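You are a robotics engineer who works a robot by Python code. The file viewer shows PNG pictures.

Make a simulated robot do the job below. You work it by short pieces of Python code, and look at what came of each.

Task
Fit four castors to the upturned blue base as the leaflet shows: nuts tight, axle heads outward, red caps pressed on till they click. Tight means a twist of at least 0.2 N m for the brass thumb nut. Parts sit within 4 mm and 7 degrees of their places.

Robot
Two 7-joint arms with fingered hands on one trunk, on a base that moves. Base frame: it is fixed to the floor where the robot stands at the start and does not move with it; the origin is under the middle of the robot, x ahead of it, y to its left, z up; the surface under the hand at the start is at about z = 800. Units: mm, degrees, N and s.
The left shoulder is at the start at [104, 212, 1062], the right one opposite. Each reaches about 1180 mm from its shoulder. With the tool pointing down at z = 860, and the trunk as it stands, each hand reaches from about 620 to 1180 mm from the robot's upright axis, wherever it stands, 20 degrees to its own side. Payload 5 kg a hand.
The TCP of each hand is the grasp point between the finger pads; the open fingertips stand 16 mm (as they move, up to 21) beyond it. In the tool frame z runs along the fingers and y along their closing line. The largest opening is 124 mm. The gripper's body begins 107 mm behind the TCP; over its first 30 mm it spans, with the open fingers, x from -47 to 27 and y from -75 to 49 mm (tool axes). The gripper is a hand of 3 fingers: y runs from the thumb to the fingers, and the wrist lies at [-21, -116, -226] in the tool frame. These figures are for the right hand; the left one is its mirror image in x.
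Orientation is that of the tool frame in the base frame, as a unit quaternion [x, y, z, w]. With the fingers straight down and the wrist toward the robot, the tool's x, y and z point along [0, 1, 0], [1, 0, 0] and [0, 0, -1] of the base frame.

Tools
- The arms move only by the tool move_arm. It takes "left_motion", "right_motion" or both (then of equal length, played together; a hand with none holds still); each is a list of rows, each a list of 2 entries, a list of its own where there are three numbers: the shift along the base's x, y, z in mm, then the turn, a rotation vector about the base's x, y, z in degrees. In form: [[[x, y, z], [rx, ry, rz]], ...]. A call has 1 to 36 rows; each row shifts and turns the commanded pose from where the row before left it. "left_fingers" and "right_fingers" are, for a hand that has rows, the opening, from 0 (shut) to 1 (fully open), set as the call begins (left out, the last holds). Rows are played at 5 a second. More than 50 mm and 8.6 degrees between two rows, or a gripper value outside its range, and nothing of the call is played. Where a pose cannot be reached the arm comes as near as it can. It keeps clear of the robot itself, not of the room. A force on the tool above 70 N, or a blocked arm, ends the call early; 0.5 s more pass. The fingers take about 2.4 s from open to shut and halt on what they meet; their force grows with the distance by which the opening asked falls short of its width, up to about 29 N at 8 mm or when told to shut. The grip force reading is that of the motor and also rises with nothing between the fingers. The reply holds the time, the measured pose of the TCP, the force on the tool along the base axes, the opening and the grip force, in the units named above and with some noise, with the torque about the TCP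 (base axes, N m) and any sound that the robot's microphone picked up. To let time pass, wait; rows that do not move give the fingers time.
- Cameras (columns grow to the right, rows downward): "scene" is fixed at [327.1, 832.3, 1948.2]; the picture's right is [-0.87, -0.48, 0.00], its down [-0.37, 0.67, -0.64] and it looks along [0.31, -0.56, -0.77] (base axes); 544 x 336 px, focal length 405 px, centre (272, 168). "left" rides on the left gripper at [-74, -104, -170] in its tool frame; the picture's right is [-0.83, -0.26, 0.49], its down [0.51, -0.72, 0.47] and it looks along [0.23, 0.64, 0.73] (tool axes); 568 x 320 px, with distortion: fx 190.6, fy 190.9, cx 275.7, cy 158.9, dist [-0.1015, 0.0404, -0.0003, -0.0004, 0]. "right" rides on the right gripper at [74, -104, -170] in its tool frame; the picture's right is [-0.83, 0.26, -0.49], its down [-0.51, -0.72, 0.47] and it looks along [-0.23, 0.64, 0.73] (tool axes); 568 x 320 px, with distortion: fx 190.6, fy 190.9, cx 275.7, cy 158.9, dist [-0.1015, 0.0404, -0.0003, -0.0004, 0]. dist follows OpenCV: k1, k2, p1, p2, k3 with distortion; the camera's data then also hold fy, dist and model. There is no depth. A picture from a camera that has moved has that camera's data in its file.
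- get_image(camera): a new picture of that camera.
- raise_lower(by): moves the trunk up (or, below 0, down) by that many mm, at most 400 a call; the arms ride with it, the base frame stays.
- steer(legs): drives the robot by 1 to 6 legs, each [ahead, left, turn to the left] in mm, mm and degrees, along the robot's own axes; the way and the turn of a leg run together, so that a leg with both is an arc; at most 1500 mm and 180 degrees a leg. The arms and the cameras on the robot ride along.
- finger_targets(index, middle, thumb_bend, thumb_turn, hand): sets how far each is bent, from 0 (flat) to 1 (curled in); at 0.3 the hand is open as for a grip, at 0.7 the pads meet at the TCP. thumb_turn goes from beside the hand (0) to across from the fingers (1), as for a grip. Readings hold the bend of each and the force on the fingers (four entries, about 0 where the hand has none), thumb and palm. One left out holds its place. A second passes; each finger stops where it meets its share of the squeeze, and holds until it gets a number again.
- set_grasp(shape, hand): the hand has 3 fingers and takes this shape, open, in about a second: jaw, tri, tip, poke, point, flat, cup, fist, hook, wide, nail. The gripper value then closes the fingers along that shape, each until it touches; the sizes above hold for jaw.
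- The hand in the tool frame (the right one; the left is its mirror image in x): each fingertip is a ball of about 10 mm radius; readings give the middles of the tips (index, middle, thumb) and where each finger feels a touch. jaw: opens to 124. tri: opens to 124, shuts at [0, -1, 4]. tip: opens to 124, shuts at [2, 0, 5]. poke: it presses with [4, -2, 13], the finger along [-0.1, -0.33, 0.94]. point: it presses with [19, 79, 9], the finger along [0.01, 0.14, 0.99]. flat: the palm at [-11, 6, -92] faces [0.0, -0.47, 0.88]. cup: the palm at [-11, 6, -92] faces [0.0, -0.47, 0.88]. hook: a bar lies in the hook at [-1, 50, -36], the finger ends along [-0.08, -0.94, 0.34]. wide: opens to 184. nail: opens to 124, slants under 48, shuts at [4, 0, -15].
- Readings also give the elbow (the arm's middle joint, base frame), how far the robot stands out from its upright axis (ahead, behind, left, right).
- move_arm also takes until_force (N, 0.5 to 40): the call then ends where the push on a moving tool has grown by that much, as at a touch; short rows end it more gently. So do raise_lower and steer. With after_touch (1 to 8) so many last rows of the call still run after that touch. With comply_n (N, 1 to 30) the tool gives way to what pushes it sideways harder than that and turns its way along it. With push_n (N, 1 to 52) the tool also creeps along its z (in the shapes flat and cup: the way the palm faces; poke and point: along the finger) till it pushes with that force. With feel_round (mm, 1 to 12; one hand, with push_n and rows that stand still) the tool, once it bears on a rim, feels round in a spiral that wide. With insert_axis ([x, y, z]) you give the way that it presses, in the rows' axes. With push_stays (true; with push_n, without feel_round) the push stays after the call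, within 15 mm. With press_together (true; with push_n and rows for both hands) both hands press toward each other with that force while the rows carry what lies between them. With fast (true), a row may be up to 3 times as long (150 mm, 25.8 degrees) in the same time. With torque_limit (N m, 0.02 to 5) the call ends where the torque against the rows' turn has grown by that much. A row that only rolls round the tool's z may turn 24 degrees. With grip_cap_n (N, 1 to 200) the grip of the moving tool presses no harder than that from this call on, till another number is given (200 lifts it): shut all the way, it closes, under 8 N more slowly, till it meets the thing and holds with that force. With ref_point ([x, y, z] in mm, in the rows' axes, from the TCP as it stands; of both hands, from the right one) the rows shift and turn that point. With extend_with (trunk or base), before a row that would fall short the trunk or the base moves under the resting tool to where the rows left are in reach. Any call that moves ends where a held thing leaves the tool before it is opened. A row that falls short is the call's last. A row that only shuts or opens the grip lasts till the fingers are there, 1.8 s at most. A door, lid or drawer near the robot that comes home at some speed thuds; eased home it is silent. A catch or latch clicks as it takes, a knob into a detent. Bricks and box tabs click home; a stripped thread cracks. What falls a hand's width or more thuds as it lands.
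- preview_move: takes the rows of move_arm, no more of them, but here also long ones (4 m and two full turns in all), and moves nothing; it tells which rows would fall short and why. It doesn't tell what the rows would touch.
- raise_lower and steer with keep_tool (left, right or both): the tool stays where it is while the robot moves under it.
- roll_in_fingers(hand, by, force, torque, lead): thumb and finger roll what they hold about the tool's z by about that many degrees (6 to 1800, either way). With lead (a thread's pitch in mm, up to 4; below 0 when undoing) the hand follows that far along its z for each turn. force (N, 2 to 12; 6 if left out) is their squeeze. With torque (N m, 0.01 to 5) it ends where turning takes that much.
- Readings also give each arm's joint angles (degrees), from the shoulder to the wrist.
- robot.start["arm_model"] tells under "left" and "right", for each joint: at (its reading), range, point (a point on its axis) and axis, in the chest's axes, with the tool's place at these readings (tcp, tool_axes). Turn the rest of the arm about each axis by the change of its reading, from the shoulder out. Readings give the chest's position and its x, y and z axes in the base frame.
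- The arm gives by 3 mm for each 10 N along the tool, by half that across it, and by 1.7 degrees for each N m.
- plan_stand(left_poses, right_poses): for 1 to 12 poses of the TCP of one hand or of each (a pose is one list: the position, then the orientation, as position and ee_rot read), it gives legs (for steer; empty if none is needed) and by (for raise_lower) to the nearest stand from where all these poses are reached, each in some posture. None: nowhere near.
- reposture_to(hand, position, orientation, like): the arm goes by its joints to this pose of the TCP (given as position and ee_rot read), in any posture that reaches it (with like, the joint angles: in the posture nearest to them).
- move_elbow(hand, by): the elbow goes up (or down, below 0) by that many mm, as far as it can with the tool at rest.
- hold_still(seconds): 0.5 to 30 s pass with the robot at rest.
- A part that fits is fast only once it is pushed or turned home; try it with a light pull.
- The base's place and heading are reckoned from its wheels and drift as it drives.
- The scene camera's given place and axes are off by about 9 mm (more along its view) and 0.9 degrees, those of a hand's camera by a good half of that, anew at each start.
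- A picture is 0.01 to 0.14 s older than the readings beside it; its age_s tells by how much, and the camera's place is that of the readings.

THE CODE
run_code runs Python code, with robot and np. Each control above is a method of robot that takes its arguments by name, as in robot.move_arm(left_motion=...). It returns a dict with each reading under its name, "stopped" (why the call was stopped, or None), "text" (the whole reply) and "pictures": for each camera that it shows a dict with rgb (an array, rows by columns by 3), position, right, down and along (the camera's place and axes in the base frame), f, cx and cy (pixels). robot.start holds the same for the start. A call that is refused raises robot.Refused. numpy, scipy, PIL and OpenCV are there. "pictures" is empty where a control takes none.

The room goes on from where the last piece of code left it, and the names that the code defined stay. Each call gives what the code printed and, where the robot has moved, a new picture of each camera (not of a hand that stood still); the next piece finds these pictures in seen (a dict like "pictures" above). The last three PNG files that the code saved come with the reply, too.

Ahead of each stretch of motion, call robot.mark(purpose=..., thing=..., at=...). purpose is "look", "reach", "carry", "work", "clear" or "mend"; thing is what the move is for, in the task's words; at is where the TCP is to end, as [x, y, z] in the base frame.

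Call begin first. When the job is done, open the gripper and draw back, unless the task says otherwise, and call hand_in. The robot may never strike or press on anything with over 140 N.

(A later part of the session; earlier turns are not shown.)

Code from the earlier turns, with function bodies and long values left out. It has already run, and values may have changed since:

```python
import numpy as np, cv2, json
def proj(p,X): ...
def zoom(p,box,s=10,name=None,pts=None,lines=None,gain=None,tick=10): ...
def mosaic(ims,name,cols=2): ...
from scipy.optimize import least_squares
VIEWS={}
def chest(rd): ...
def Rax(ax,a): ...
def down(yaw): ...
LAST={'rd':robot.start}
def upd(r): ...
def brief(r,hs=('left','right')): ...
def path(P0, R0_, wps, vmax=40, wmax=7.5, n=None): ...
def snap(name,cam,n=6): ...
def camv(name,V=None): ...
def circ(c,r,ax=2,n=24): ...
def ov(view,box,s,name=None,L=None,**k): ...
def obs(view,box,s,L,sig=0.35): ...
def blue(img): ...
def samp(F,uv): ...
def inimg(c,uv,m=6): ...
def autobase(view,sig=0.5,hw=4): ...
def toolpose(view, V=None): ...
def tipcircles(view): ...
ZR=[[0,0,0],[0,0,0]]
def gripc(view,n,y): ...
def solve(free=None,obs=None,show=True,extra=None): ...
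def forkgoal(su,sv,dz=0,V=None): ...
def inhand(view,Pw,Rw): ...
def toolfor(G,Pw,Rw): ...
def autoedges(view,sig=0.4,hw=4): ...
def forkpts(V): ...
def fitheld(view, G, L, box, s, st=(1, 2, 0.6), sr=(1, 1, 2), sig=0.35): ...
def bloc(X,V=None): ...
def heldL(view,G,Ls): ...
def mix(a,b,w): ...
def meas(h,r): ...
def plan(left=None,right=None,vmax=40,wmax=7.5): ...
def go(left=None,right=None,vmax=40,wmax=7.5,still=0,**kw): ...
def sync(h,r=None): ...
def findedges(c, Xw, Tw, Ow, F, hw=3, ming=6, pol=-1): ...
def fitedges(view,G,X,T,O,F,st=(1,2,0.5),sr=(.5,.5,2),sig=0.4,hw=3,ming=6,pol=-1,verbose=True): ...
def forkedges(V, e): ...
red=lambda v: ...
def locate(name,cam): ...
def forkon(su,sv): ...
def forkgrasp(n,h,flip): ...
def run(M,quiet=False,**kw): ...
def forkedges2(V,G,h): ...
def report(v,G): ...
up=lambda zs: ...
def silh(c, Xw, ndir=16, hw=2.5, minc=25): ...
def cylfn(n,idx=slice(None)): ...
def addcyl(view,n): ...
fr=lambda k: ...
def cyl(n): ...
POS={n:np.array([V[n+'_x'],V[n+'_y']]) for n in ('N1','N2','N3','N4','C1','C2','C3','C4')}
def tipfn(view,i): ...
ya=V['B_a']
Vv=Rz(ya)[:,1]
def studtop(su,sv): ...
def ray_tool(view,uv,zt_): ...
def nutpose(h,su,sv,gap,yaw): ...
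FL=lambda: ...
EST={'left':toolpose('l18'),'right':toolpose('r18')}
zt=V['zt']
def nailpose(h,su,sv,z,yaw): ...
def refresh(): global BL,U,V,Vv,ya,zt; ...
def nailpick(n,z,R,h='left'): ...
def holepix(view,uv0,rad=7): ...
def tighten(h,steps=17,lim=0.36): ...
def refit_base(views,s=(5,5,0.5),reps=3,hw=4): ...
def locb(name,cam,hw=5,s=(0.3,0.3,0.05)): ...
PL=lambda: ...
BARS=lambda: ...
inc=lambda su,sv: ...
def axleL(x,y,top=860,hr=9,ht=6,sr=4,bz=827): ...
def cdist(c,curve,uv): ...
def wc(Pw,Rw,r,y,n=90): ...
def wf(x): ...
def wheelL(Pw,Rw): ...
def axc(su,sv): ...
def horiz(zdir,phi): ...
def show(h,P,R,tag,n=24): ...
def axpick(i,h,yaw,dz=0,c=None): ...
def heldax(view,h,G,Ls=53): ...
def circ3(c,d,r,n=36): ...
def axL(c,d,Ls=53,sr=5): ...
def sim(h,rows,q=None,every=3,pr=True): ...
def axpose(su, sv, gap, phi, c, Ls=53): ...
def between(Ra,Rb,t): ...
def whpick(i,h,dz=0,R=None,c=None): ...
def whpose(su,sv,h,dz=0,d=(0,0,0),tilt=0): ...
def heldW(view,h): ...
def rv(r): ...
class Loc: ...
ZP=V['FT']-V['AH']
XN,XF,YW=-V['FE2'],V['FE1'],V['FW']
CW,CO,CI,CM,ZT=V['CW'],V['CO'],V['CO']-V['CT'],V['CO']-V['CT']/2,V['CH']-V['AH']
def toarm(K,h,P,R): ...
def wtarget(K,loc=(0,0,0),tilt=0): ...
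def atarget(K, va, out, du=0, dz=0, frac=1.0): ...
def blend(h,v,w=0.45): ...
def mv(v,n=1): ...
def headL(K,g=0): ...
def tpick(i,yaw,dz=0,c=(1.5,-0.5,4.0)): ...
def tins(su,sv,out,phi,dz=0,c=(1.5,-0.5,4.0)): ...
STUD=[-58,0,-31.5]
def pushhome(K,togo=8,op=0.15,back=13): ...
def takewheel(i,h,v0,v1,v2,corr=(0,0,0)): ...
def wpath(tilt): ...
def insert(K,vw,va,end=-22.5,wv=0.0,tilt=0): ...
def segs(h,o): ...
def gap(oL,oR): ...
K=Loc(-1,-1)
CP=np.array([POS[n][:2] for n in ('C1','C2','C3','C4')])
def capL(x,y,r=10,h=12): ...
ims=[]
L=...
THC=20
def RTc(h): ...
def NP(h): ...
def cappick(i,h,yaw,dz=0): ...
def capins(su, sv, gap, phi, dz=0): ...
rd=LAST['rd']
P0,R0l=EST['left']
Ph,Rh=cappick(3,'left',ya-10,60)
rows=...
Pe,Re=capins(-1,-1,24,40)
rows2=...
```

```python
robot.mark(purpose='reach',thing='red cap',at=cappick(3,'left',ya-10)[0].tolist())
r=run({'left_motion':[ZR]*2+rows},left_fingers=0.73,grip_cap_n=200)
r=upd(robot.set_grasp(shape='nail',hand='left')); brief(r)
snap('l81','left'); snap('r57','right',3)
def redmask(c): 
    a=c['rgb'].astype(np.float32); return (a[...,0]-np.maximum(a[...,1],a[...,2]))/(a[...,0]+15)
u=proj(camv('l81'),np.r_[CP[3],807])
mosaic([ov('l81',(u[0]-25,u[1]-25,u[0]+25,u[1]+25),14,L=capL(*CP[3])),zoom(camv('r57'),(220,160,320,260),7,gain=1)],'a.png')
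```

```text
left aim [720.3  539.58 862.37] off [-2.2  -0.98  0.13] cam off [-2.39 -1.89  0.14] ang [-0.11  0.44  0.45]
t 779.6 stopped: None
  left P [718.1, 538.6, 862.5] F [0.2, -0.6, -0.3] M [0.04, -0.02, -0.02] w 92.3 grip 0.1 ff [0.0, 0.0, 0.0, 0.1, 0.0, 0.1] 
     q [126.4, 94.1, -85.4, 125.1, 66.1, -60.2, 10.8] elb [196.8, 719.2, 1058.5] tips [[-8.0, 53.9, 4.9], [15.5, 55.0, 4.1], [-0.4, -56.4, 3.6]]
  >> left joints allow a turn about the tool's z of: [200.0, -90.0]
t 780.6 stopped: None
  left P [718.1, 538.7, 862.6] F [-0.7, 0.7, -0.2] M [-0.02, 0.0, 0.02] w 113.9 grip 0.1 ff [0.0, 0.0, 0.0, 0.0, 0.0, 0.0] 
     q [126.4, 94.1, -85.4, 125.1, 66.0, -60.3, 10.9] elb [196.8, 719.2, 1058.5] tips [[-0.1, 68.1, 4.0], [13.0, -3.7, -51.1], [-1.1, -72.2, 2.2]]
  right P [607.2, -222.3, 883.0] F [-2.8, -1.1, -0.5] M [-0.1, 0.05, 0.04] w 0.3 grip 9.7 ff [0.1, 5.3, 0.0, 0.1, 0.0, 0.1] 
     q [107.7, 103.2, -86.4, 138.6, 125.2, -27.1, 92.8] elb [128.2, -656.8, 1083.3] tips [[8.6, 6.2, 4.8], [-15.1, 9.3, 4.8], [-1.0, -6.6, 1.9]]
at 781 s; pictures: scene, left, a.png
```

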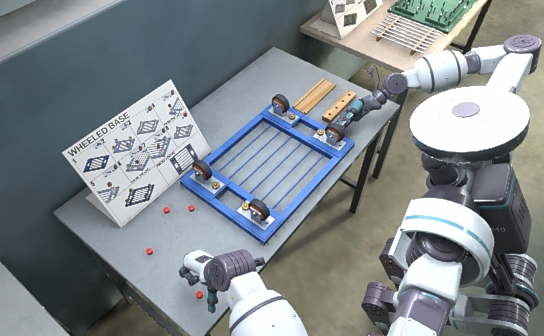

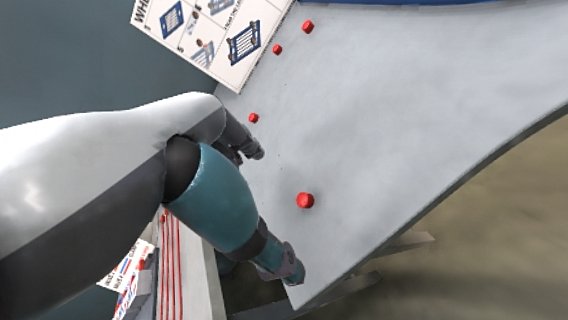

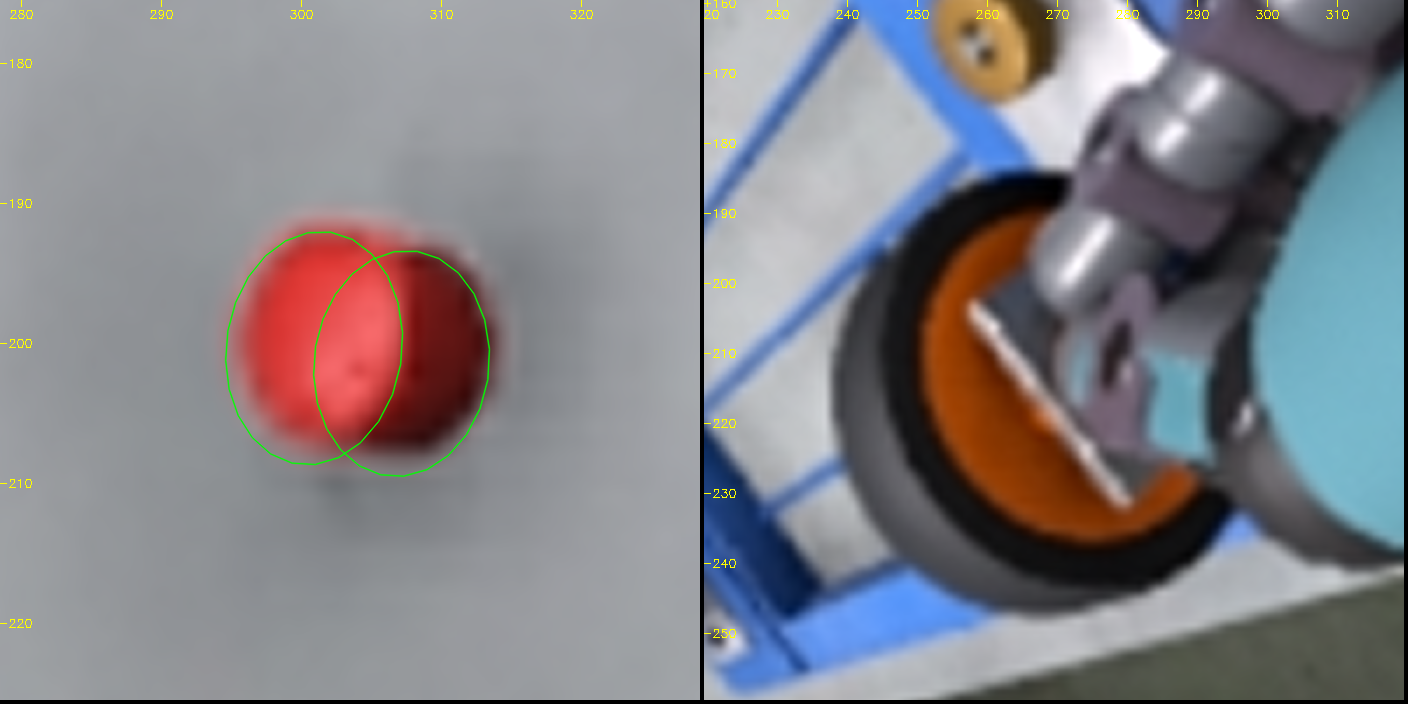

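```python
def hullc(c,pts):
    h=cv2.convexHull(np.float32(proj(c,pts))); m=cv2.moments(h); return np.array([m['m10'],m['m01']])/m['m00'],m['m00']
def redblob(c,u,rad=16):
    x0,y0=int(u[0]-rad),int(u[1]-rad); im=zoom(c,(x0,y0,x0+2*rad,y0+2*rad),8,tick=0).astype(np.float32)
    bg=np.median(im.reshape(-1,3),0); m=((im[...,1]+im[...,2])/(bg[1]+bg[2]))
    red=(im[...,0]-np.maximum(im[...,1],im[...,2]))/(im[...,0]+15)>0.15; red=cv2.dilate(red.astype(np.uint8),np.ones((17,17),np.uint8))>0
    k=(m<0.62)&red; yy,xx=np.nonzero(k); h=cv2.convexHull(np.c_[xx,yy].astype(np.int32)); mm=cv2.moments(h)
    return np.array([x0+(mm['m10']/mm['m00']+.5)/8-.5,y0+(mm['m01']/mm['m00']+.5)/8-.5]),mm['m00']/64
def capfit(view,i):
    c=camv(view); f=lambda xy:hullc(c,np.vstack(capL(*xy,r=9.6,h=11.5)))
    u,a=redblob(c,f(CP[i])[0]); o=least_squares(lambda xy:f(xy)[0]-u,CP[i],diff_step=1e-3); print('cap',i,o.x-CP[i],'area ratio',round(a/f(o.x)[1],2)); return o.x
CP[3]=capfit('l81',3)
for i in (0,1,2): capfit('l81',i)
blend('left','l81',0.45)
Pg,Rg=cappick(3,'left',ya-10)
rows=path(*EST['left'],[(Pg+[0,0,22],Rg)],n=8)+up([-7,-6,-5,-4])+[ZR]
r=run({'left_motion':rows},left_fingers=0.26,until_force=3)
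snap('l82','left')
ov('l82',(235,150,325,240),9,'a.png',L=capL(*CP[3],r=9.6,h=11.5)+tipcircles('l82'),gain=1)
P,R=toolpose('l82'); print(R.T@(np.r_[CP[3],805.3]-P),NP('left'))
```

```text
cap 3 [-0.41 -1.53] area ratio 0.96
cap 0 [-1.8  -0.33] area ratio 0.92
cap 1 [-1.73 -0.64] area ratio 0.93
cap 2 [-1.21 -0.78] area ratio 0.96
left aim [719.89 538.05 802.37] off [ 1.01 -1.65  1.33] cam off [-0.55 -0.55  0.49] ang [0.17 0.06 0.03]
t 788.5 stopped: None
  left P [720.9, 536.4, 803.7] F [-0.2, 0.2, 0.4] M [-0.01, 0.04, 0.01] w 32.4 grip 0.0 ff [0.0, 0.1, 0.0, 0.1, 0.0, 0.0] 
     q [121.0, 93.8, -88.5, 125.1, 58.9, -53.6, 14.7] elb [197.5, 720.2, 1059.0] tips [[-3.3, 26.0, -15.1], [12.5, -4.3, -57.3], [-2.7, -25.9, -17.4]]
  >> left joints allow a turn about the tool's z of: [200.0, -130.0]
[-3.24 -0.13 -3.75] [-3.8 -0.6 -4.5]
at 789 s; pictures: scene, left, a.png
```

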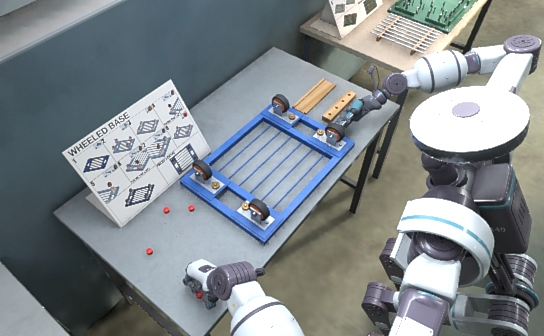

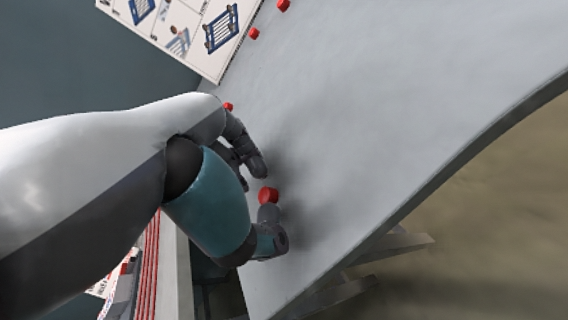

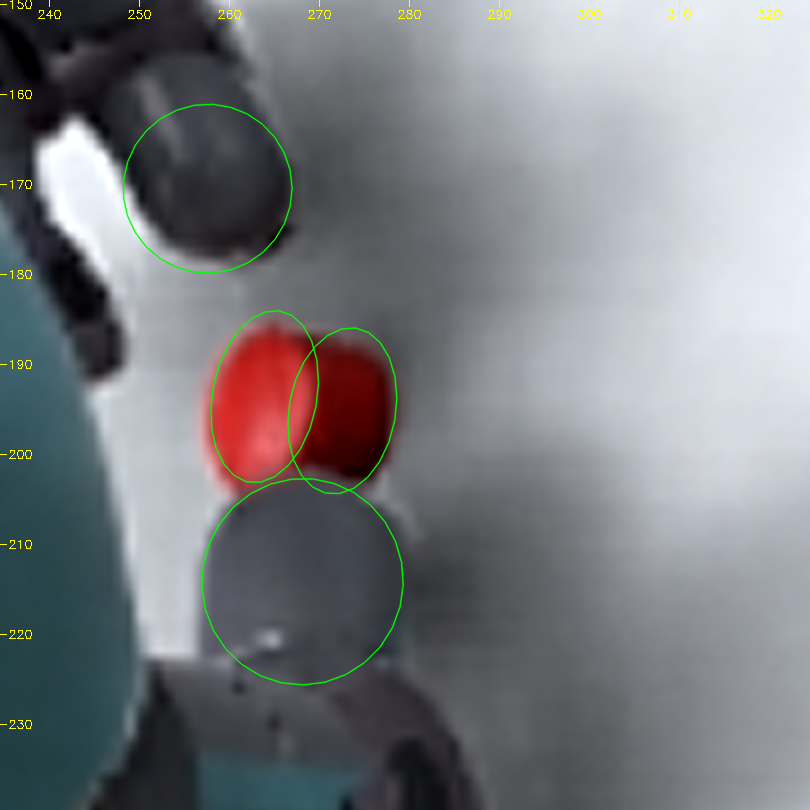

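```python
r=run({'left_motion':[ZR]*6},left_fingers=0,grip_cap_n=10); print(r.get('left_touch'))
snap('l83','left',4)
ov('l83',(235,150,325,240),8,'a.png',L=capL(*CP[3],r=9.6,h=11.5),gain=1)
```

```text
left aim [719.75 537.91 802.49] off [ 1.05 -1.51  1.61] cam off [-0.58 -0.44  0.69] ang [0.13 0.04 0.  ]
t 795.7 stopped: None
  left P [720.8, 536.4, 804.1] F [-0.2, 0.7, 0.3] M [-0.01, -0.01, 0.02] w 9.7 grip 10.2 ff [8.4, 0.0, 0.0, 0.0, 9.5, 0.0] 
     q [121.0, 93.8, -88.4, 125.1, 58.9, -53.6, 14.7] elb [197.5, 720.2, 1059.0] tips [[-5.9, 12.8, -14.0], [12.6, -4.4, -70.7], [-2.8, -18.5, -17.4]]
  >> left joints allow a turn about the tool's z of: [200.0, -90.0]
[[-0.1, 5.6, -6.2], None, [0.8, -12.6, -7.2]]
at 796 s; pictures: scene, left, a.png
```

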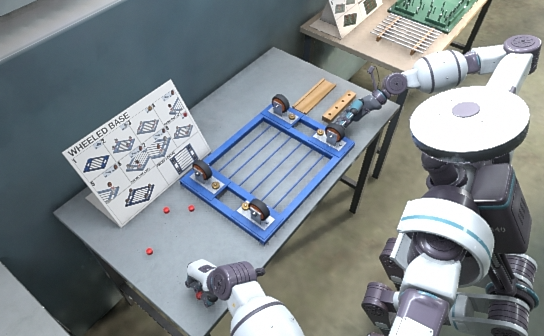

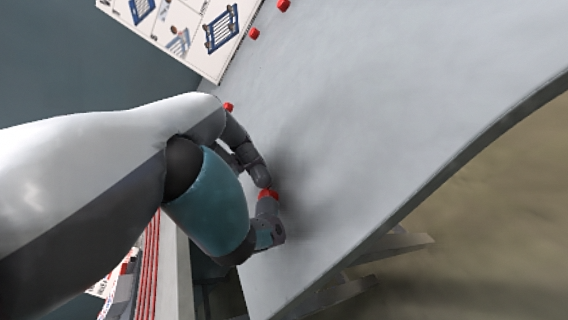

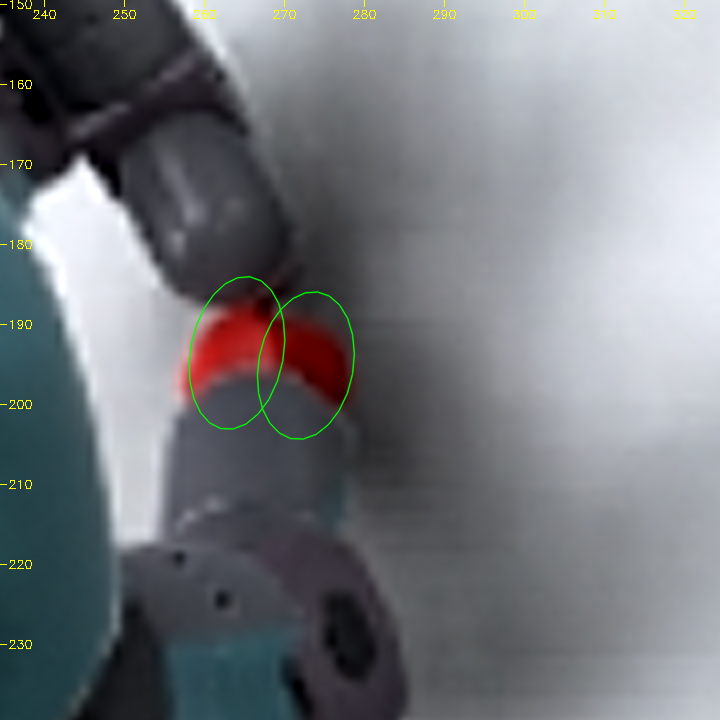

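```python
r=run({'left_motion':up([3,6,8,8])},left_fingers=0,grip_cap_n=13,quiet=True); print(r.get('left_touch'),r['left_fingertips'],r['left_finger forces'])
snap('l84','left',4)
def dC(h): return RTc(h).T@[0,0,1.]
GC={'left':(np.array([-2.4,-3.4,-3.7])+4.3*dC('left'),dC('left'))}   # rim centre, axis toward the rim
def capM(c,d,r=9.6,h=11.5): return [circ3(c,d,r),circ3(c-h*d,d,r)]
def heldC(view,h): P,R=toolpose(view); return P+R@GC[h][0],R@GC[h][1]
mosaic([ov('l84',(245,172,295,222),14,L=capM(*heldC('l84','left')),gain=1),ov('l84',(245,172,295,222),14,L=[],gain=1)],'a.png')
```

```text
[[0.2, 5.8, -5.7], None, [2.6, -12.3, -5.5]] [[-5.9, 12.8, -14.0], [13.0, -3.5, -72.1], [-2.8, -19.4, -15.8]] [12.4, 0.0, 0.1, 0.1, 13.1, 0.0]
at 802 s; pictures: scene, left, a.png
```

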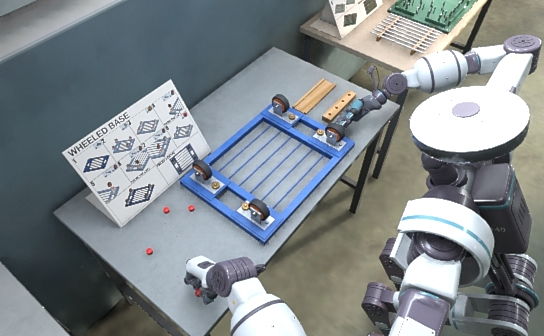

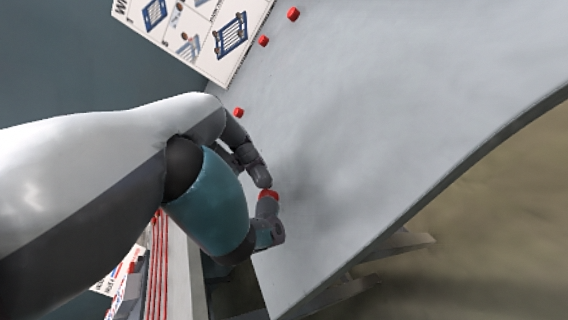

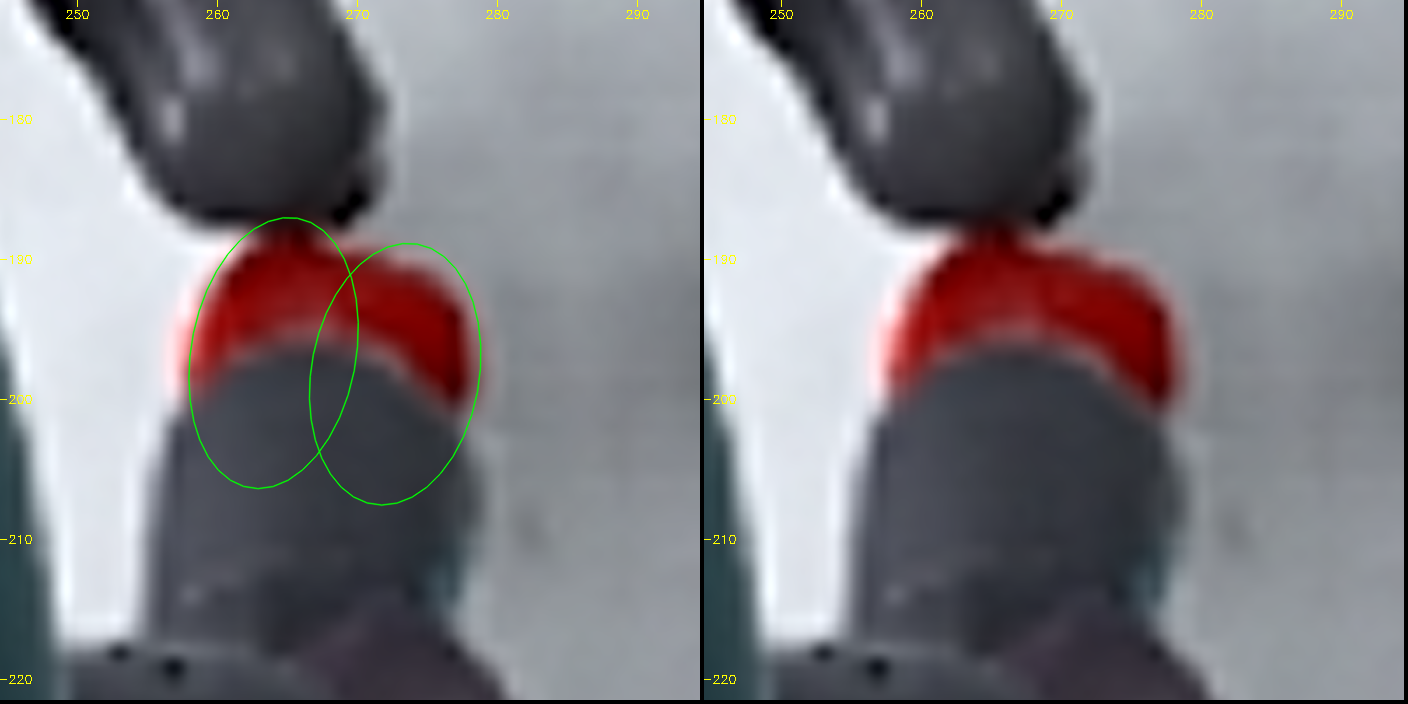

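```python
KRN=K; K.view('r57'); K.solve(False); P,R=K.tool('r57'); print('head top centre in right tool',R.T@(K.F([0,CO+8,0])-P),r.get('right_touch'),r['right_fingertips'],r['right_finger forces'],r['right_ft_force'])
GC['left']=(np.array([-2.3,-3.6,-3.8])+4.3*dC('left'),dC('left'))
def cappose(su,sv,gap,phi,dz=0):
    h='right' if sv>0 else 'left'; R=horiz(sv*Vv,phi)@RTc(h); return axc(su,sv)-sv*Vv*(CO+gap)+[0,0,dz]-R@GC[h][0],R
P0,R0l=EST['left']; Pe,Re=cappose(-1,-1,22,45)
rowsL=path(P0,R0l,[(P0+[-3,-45,80],between(R0l,Re,0.08)),(np.array([690,250,978.]),between(R0l,Re,0.5)),(Pe+[14,85,35],between(R0l,Re,0.93)),(Pe,Re)],vmax=42)
o=sim('left',rowsL,every=2); print(robot.preview_move(left_motion=rowsL)['text'])
```

```text
head top centre in right tool [-5.47  1.08 13.27] [None, [-9.8, 6.3, 15.9], None] [[8.6, 6.2, 4.8], [-15.1, 9.3, 4.8], [-1.0, -6.6, 1.9]] [0.1, 4.9, 0.1, 0.0, 0.1, 0.0] [-3.0, -0.7, -1.0]
0 [719. 530. 848.] q [123.  93. -84. 125.  65. -59.  13.] e 0.0 elb [ 200.  721. 1061.] wr [ 595.  519. 1069.] tip [725. 548. 793.]
2 [716. 493. 907.] q [128.  90. -79. 125.  74. -70.  16.] e 0.0 elb [ 231.  720. 1065.] wr [ 606.  495. 1137.] tip [718. 506. 851.]
4 [711. 432. 940.] q [131.  84. -77. 123.  84. -78.  27.] e 0.0 elb [ 280.  713. 1071.] wr [ 629.  463. 1179.] tip [704. 435. 883.]
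6 [703. 353. 965.] q [132.  77. -75. 122.  92. -82.  41.] e 0.0 elb [ 331.  701. 1079.] wr [ 647.  417. 1205.] tip [689. 346. 909.]
8 [693. 271. 977.] q [132.  72. -75. 123.  99. -81.  56.] e 0.0 elb [ 375.  685. 1082.] wr [ 659.  370. 1209.] tip [673. 254. 925.]
10 [682. 196. 975.] q [131.  67. -75. 124. 102. -76.  69.] e 0.0 elb [ 410.  670. 1079.] wr [ 663.  325. 1193.] tip [659. 170. 928.]
12 [668. 121. 961.] q [128.  63. -76. 127. 102. -69.  81.] e 0.0 elb [ 443.  652. 1069.] wr [ 660.  277. 1162.] tip [643.  87. 921.]
14 [653.  45. 941.] q [125.  58. -78. 129.  99. -61.  95.] e 0.0 elb [ 478.  629. 1051.] wr [ 652.  227. 1119.] tip [627.   5. 909.]
16 [639. -29. 918.] q [120.  52. -80. 131.  92. -51. 109.] e 0.0 elb [ 514.  598. 1024.] wr [ 639.  175. 1070.] tip [613. -75. 894.]
18 [ 626. -101.  892.] q [117.  45. -83. 131.  81. -45. 123.] e 0.0 elb [554. 553. 992.] wr [ 626.  117. 1024.] tip [ 602. -151.  875.]
20 [ 620. -141.  874.] q [114.  40. -84. 130.  73. -43. 131.] e 0.5 elb [573. 522. 968.] wr [618.  82. 997.] tip [ 596. -192.  860.]
every row is in reach
left fingertips at the last pose, as now bent (base frame): [[639.0, -133.0, 873.0], [640.0, -72.0, 885.0], [616.0, -125.0, 894.0]]
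at 806 s; pictures: scene
```

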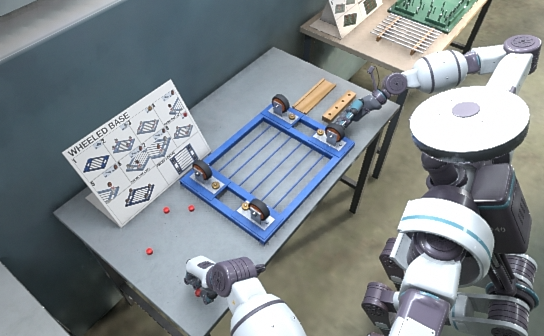

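```python
rowsR=[ZR]*(len(rowsL)-4)+mv(-2*Vv)+mv([0,0,3.8])+mv(1.0*Vv)+[ZR]
robot.mark(purpose='carry',thing='red cap',at=Pe.tolist())
r=run({'left_motion':rowsL+[ZR],'right_motion':rowsR+[ZR]}); print(r.get('left_touch'),r.get('right_touch'))
snap('l85','left')
class LocC(Loc):
    def __init__(s,su,sv):
        Loc.__init__(s,su,sv); s.hC=s.hW; G=GC[s.hC]; s.P('cc',G[0],[.7,.7,.7]); s.d0=G[1]; s.P('cr',[0,0,0],[2,2.5,2]); s.P('at',[0,-AXO[0],-0.6],[.4,AXO[1],.4])
    def gc(s): return s.x['cc'],rv(s.x['cr'])@s.d0
    def cap(s,v): P,R=s.tool(v); c,d=s.gc(); return P+R@c,R@d
    def curve(s,o):
        v,ot,k,a,uv,sg=o
        if k=='cap': c,d=s.cap(v if VIEWS[v]['cam']==s.hC else ot); return circ3(c-a*d,d,CR,60)
        if k=='side':
            c,d=s.cap(v if VIEWS[v]['cam']==s.hC else ot); w=np.cross(d,c-s.cam(v)['position']); w*=a*CR/np.linalg.norm(w); return np.array([c+w+3*d,c+w-15*d])
        if k=='end': return s.F(s.x['at']+[0,a,0])
        return Loc.curve(s,o)
    def cstate(s,v): c,d=s.cap(v); a=s.R.T@d*s.sv; return np.r_[s.loc(c)-s.loc(s.F(s.x['at'])),np.degrees([a[0],a[2]])]
    def rep(s,v): print('rim minus tip u,v,z; slopes',s.cstate(v),'sd',s.sd(lambda:s.cstate(v)),'tip',s.x['at'])
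    def L(s,v): s.view(v); return s.lines()+capM(*s.cap(v),r=CR)+[s.F(circ(s.x['at'],3,1))]
CR=9.1; AXO=[29.8,1.0]
K=LocC(-1,-1)
mosaic([K.ov('l85',(235,135,345,255),8,L=K.L('l85'),gain=1),K.ov('l85',(235,135,345,255),8,L=[],gain=1)],'a.png')
zoom(camv('l85'),(250,160,320,230),15,'b.png',gain=1)
```

```text
left aim [ 619.68 -141.26  874.2 ] off [ 0.92 -1.74 -1.2 ] cam off [-0.78 -0.25  0.62] ang [ 0.1  -0.11 -0.03]
right aim [ 608.98 -224.34  887.21] off [-0.98  0.44 -3.11] cam off [-0.96 -0.3  -2.23] ang [-0.69  0.15  0.2 ]
t 810.9 stopped: None
  left P [620.6, -143.0, 873.0] F [-0.3, 0.6, 0.7] M [-0.02, 0.02, 0.03] w 8.0 grip 13.0 ff [11.5, 0.0, 0.0, 0.1, 12.0, 0.1] 
     q [113.7, 39.8, -84.0, 129.7, 73.0, -43.1, 130.8] elb [576.4, 521.3, 965.3] tips [[-5.9, 12.8, -14.0], [13.0, -3.5, -72.1], [-2.8, -19.4, -15.8]]
  right P [608.0, -223.9, 884.1] F [-2.1, 0.2, -7.6] M [-0.12, 0.03, 0.09] w 0.4 grip 9.6 ff [0.1, 9.3, 0.0, 0.0, 0.0, 0.0] 
     q [107.8, 103.4, -86.2, 138.7, 125.2, -27.5, 93.2] elb [125.4, -657.2, 1085.1] tips [[8.6, 6.2, 5.6], [-16.1, 13.1, 6.5], [-1.9, -5.8, 2.4]]
  >> left joints allow a turn about the tool's z of: [360.0, -120.0]
  >> right joints allow a turn about the tool's z of: [100.0, -50.0]
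[[-0.5, 5.9, -5.9], None, [1.9, -12.6, -5.8]] [None, [-11.2, 8.6, 16.1], None]
at 812 s; pictures: scene, left, a.png, b.png
```

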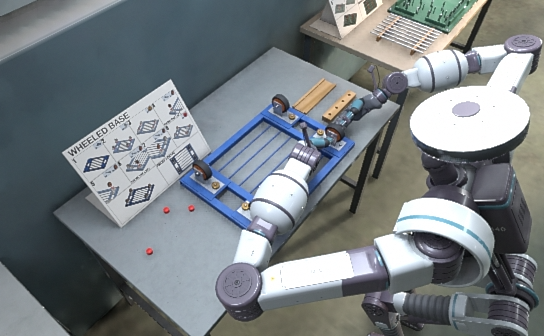

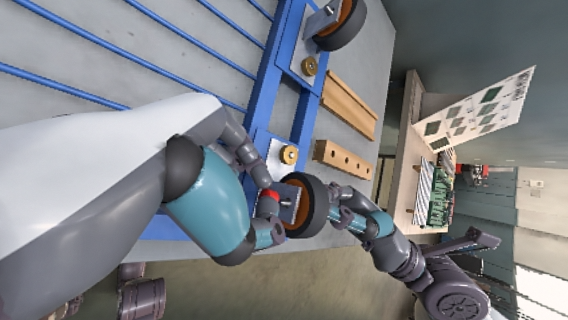

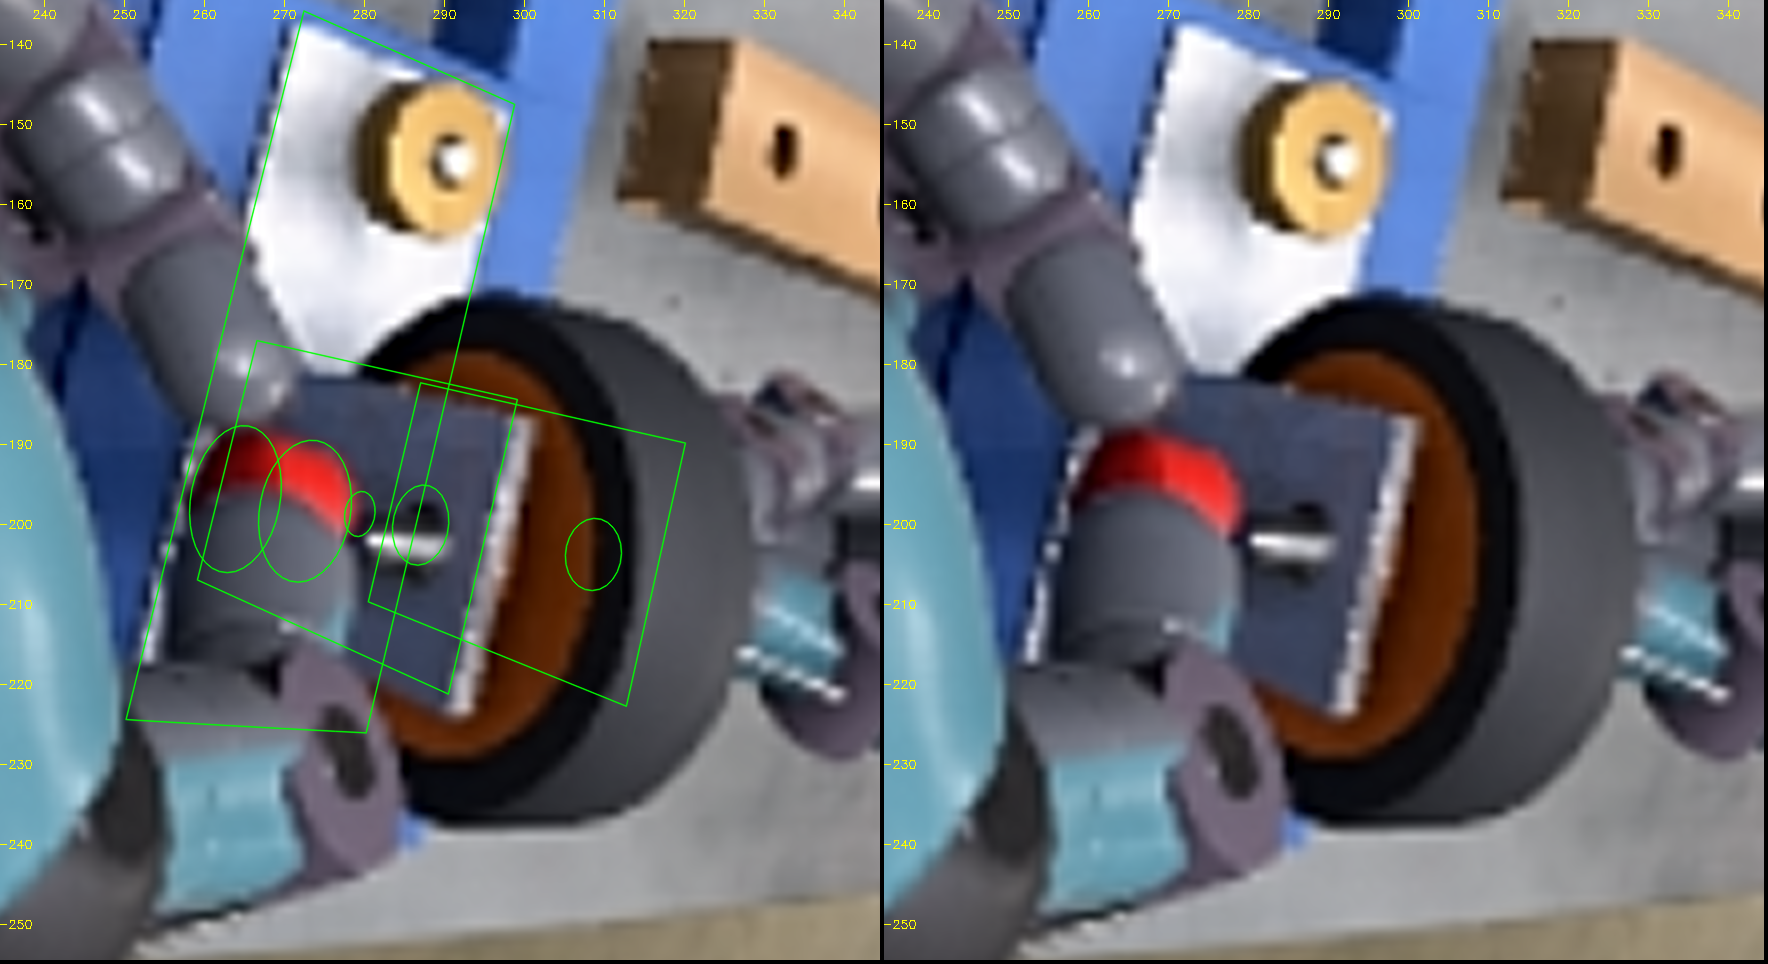

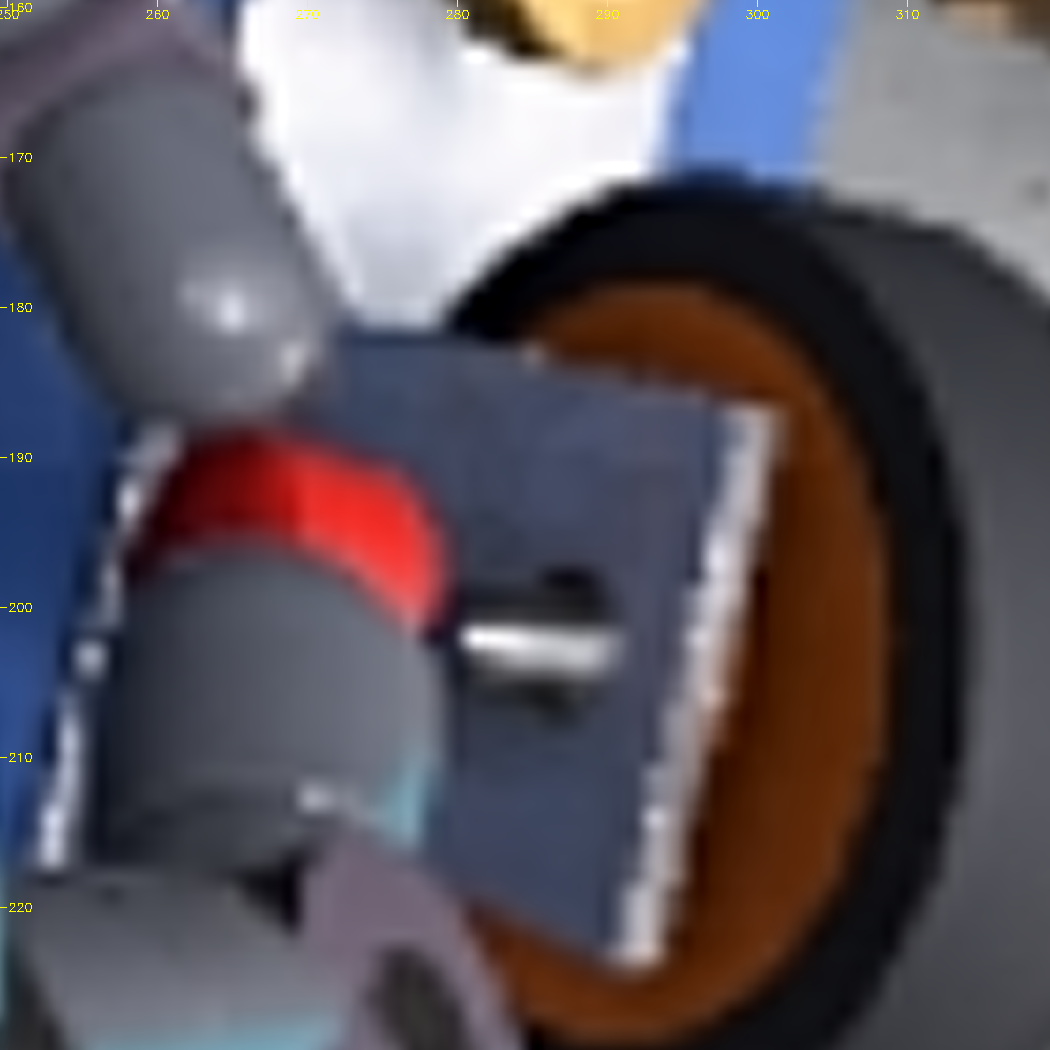

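```python
robot.mark(purpose='mend',thing='axle',at=(EST['right'][0]+[0,0,-3]).tolist())
r=run({'right_motion':mv(-2*Vv+[0,0,-2.5])+mv(-6*Vv+[0,0,-0.5])+[ZR]*3},right_fingers=0,grip_cap_n=200); print(r.get('right_touch'))
r=run({'right_motion':mv(9*Vv,6)},until_force=2.5); print(r.get('right_touch'))
snap('l86','left'); snap('r58','right',4); KRN.view('r58'); KRN.solve(False); P,R=KRN.tool('r58'); print('head top centre in right tool',R.T@(KRN.F([0,CO+8,0])-P))
zoom(camv('l86'),(250,130,350,235),10,'b.png',gain=1)
```

```text
right aim [ 607.32 -232.29  883.65] off [-1.22  0.69  0.55] cam off [-0.44 -0.25  2.65] ang [-0.22 -0.07  0.06]
t 812.7 stopped: None
  right P [606.1, -231.6, 884.2] F [-0.3, 0.2, -0.3] M [0.0, 0.0, -0.02] w 0.1 grip 29.6 ff [0.2, 0.0, 0.0, 0.0, 0.1, 0.0] 
     q [108.3, 104.2, -87.1, 138.1, 127.5, -27.8, 90.3] elb [120.4, -652.5, 1086.5] tips [[7.1, 5.7, 4.6], [-15.5, 4.7, 3.0], [-3.4, -3.9, 0.7]]
  >> right joints allow a turn about the tool's z of: [100.0, -50.0]
None
right aim [ 608.81 -223.5   884.31] off [-0.01  0.1  -0.51] cam off [-1.74 -0.88 -0.66] ang [-0.21  0.05  0.17]
t 814.9 stopped: stopped in row 6 (right hand): the force on the tool changed by as much as was asked; the commanded pose now lies on the row's line, as far along as the tool got
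  right P [608.8, -223.4, 883.8] F [-0.4, 0.2, -0.3] M [0.01, -0.01, -0.05] w 0.1 grip 29.3 ff [0.0, 0.0, 0.1, 0.1, 0.0, 0.0] 
     q [107.4, 103.3, -86.3, 138.5, 125.7, -27.0, 92.3] elb [125.0, -655.6, 1085.1] tips [[7.1, 5.7, 4.6], [-15.5, 4.7, 3.0], [-3.4, -3.9, 0.7]]
  >> right joints allow a turn about the tool's z of: [100.0, -50.0]
  >> stopped in row 6 (right hand): the force on the tool changed by as much as was asked; the commanded pose now lies on the row's line, as far along as the tool got
None
head top centre in right tool [-4.98  1.56 13.72]
at 815 s; pictures: scene, b.png
```

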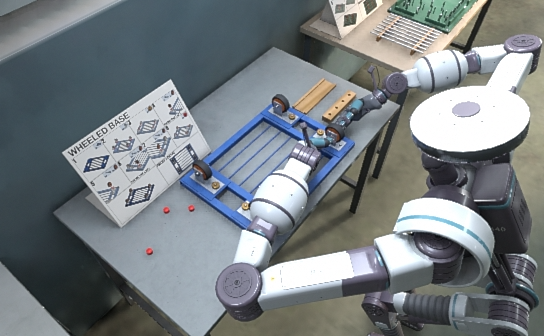

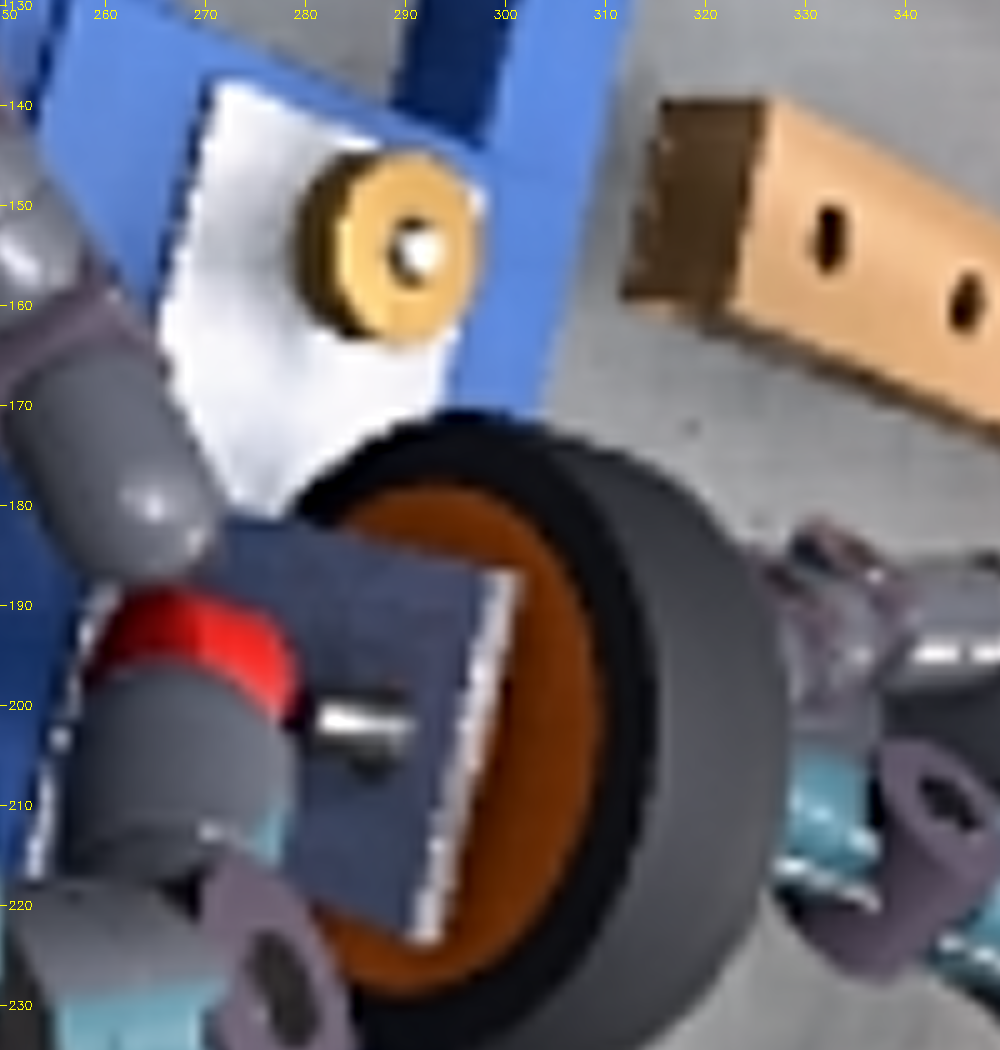

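```python
K=LocC(-1,-1)
K.add('l86',(250,130),10,[('p',[XN,-YW,ZP],(222,80)),('p',[XN,YW,ZP],(490,190),.5),('p',STUD,(420,250),.6),('p',[-CW,-CM,ZT],(505,570),.4),('p',[CW,-CM,ZT],(425,942),.4),('p',[0,-CO,0],(372,724),.5),('l',[[CW,-CO,ZP],[CW,-CO,ZT]],[(330,905),(400,935)],.5),('l',[[-CW,-CO,ZP],[-CW,-CO,ZT]],[(350,533),(450,560)],.4),
 ('l',[[XN,-YW,ZP],[XF,-YW,ZP]],[(70,700),(35,860)],0.7),('end',0.5,(316,718),.6),
 ('cap',11.5,[(88,685),(110,630),(160,592)],.5),('cap',0,[(270,618),(295,660),(290,705)],.5),('side',1,[(200,592),(240,603)],.4)])
K.solve(); K.rep('l86'); print({k:np.round(K.x[k],2) for k in('cc','cr')})
K.ov('l86',(250,165,320,235),12,'a.png',L=K.L('l86'),gain=1)
```

```text
cost 6.4 n 28 {'at': [0.03, -28.7, -0.43], 'leftt': [2.05, -0.91, -1.02], 'leftr': [-0.07, -0.15, -0.21]}
rim minus tip u,v,z; slopes [ 1.19 11.05  0.32 -0.22  0.43] sd [0.47 1.11 1.02 1.88 2.03] tip [  0.03 -28.7   -0.43]
{'cc': array([-3.88, -4.04,  0.56]), 'cr': array([-0.54, -0.07, -0.2 ])}
at 815 s; pictures: a.png
```

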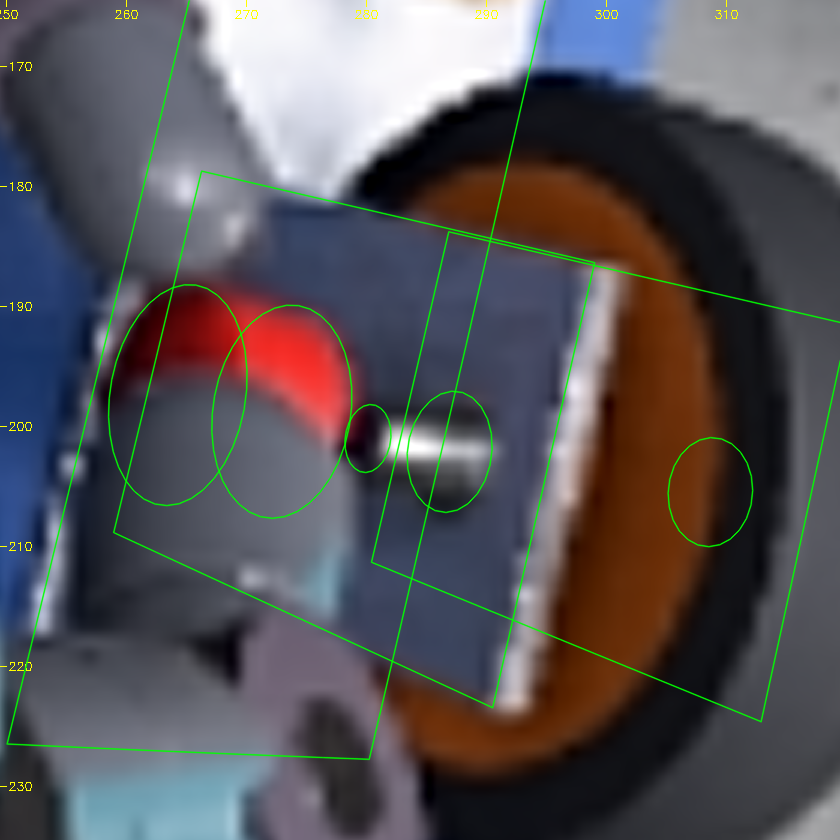

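```python
def ctarget(K,v,gap):
    P,R=K.tool(v); c,d=K.gc(); tip=K.F(K.x['at']); return toarm(K,K.hC,tip-K.sv*Vv*gap-R@c,R)
blend('left','l86',0.5)
T1=ctarget(K,'l86',2.5); T2=ctarget(K,'l86',-9)
robot.mark(purpose='work',thing='red cap',at=T2[0].tolist())
rows=path(*EST['left'],[T1],n=3)+mv(T2[0]-T1[0],8)
r=run({'left_motion':rows},until_force=3.5); brief(r,['right'])
snap('l87','left',4); K.view('l87'); K.solve(False); K.rep('l87')
mosaic([K.ov('l87',(245,170,305,230),14,L=K.L('l87'),gain=1),K.ov('l87',(245,170,305,230),14,L=[],gain=1)],'a.png')
```

```text
left aim [ 614.25 -160.92  874.49] off [ 2.65 10.92 -0.89] cam off [ 3.28 10.33 -0.43] ang [-0.02  0.02  0.17]
t 817.2 stopped: stopped in row 6 (left hand): the force on the tool changed by as much as was asked; the commanded pose now lies on the row's line, as far along as the tool got
  left P [616.9, -150.0, 873.6] F [0.4, 1.0, 0.4] M [-0.02, 0.01, 0.03] w 8.0 grip 13.4 ff [11.9, 0.0, 0.0, 0.0, 13.0, 0.0] 
     q [113.3, 38.6, -83.8, 129.7, 71.6, -43.7, 132.3] elb [578.7, 511.4, 965.0] tips [[-5.9, 12.8, -14.0], [13.0, -3.5, -72.1], [-2.8, -19.4, -15.8]]
  >> left joints allow a turn about the tool's z of: [360.0, -120.0]
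  >> stopped in row 6 (left hand): the force on the tool changed by as much as was asked; the commanded pose now lies on the row's line, as far along as the tool got
t 817.2 stopped: stopped in row 6 (left hand): the force on the tool changed by as much as was asked; the commanded pose now lies on the row's line, as far along as the tool got
  right P [606.7, -224.4, 883.8] F [-0.6, -1.2, -0.6] M [0.0, 0.0, -0.01] w 0.1 grip 29.0 ff [0.0, 0.1, 0.0, 0.0, 0.1, 0.1] 
     q [107.4, 103.4, -86.3, 138.4, 126.0, -27.0, 92.0] elb [123.6, -656.7, 1088.1] tips [[7.1, 5.7, 4.6], [-15.5, 4.7, 3.0], [-3.4, -3.9, 0.7]]
  >> left joints allow a turn about the tool's z of: [360.0, -120.0]
  >> stopped in row 6 (left hand): the force on the tool changed by as much as was asked; the commanded pose now lies on the row's line, as far along as the tool got
rim minus tip u,v,z; slopes [ 1.44  1.78 -0.46 -0.4   0.42] sd [0.95 1.36 1.28 1.88 2.03] tip [  0.03 -28.7   -0.43]
at 818 s; pictures: scene, left, a.png
```

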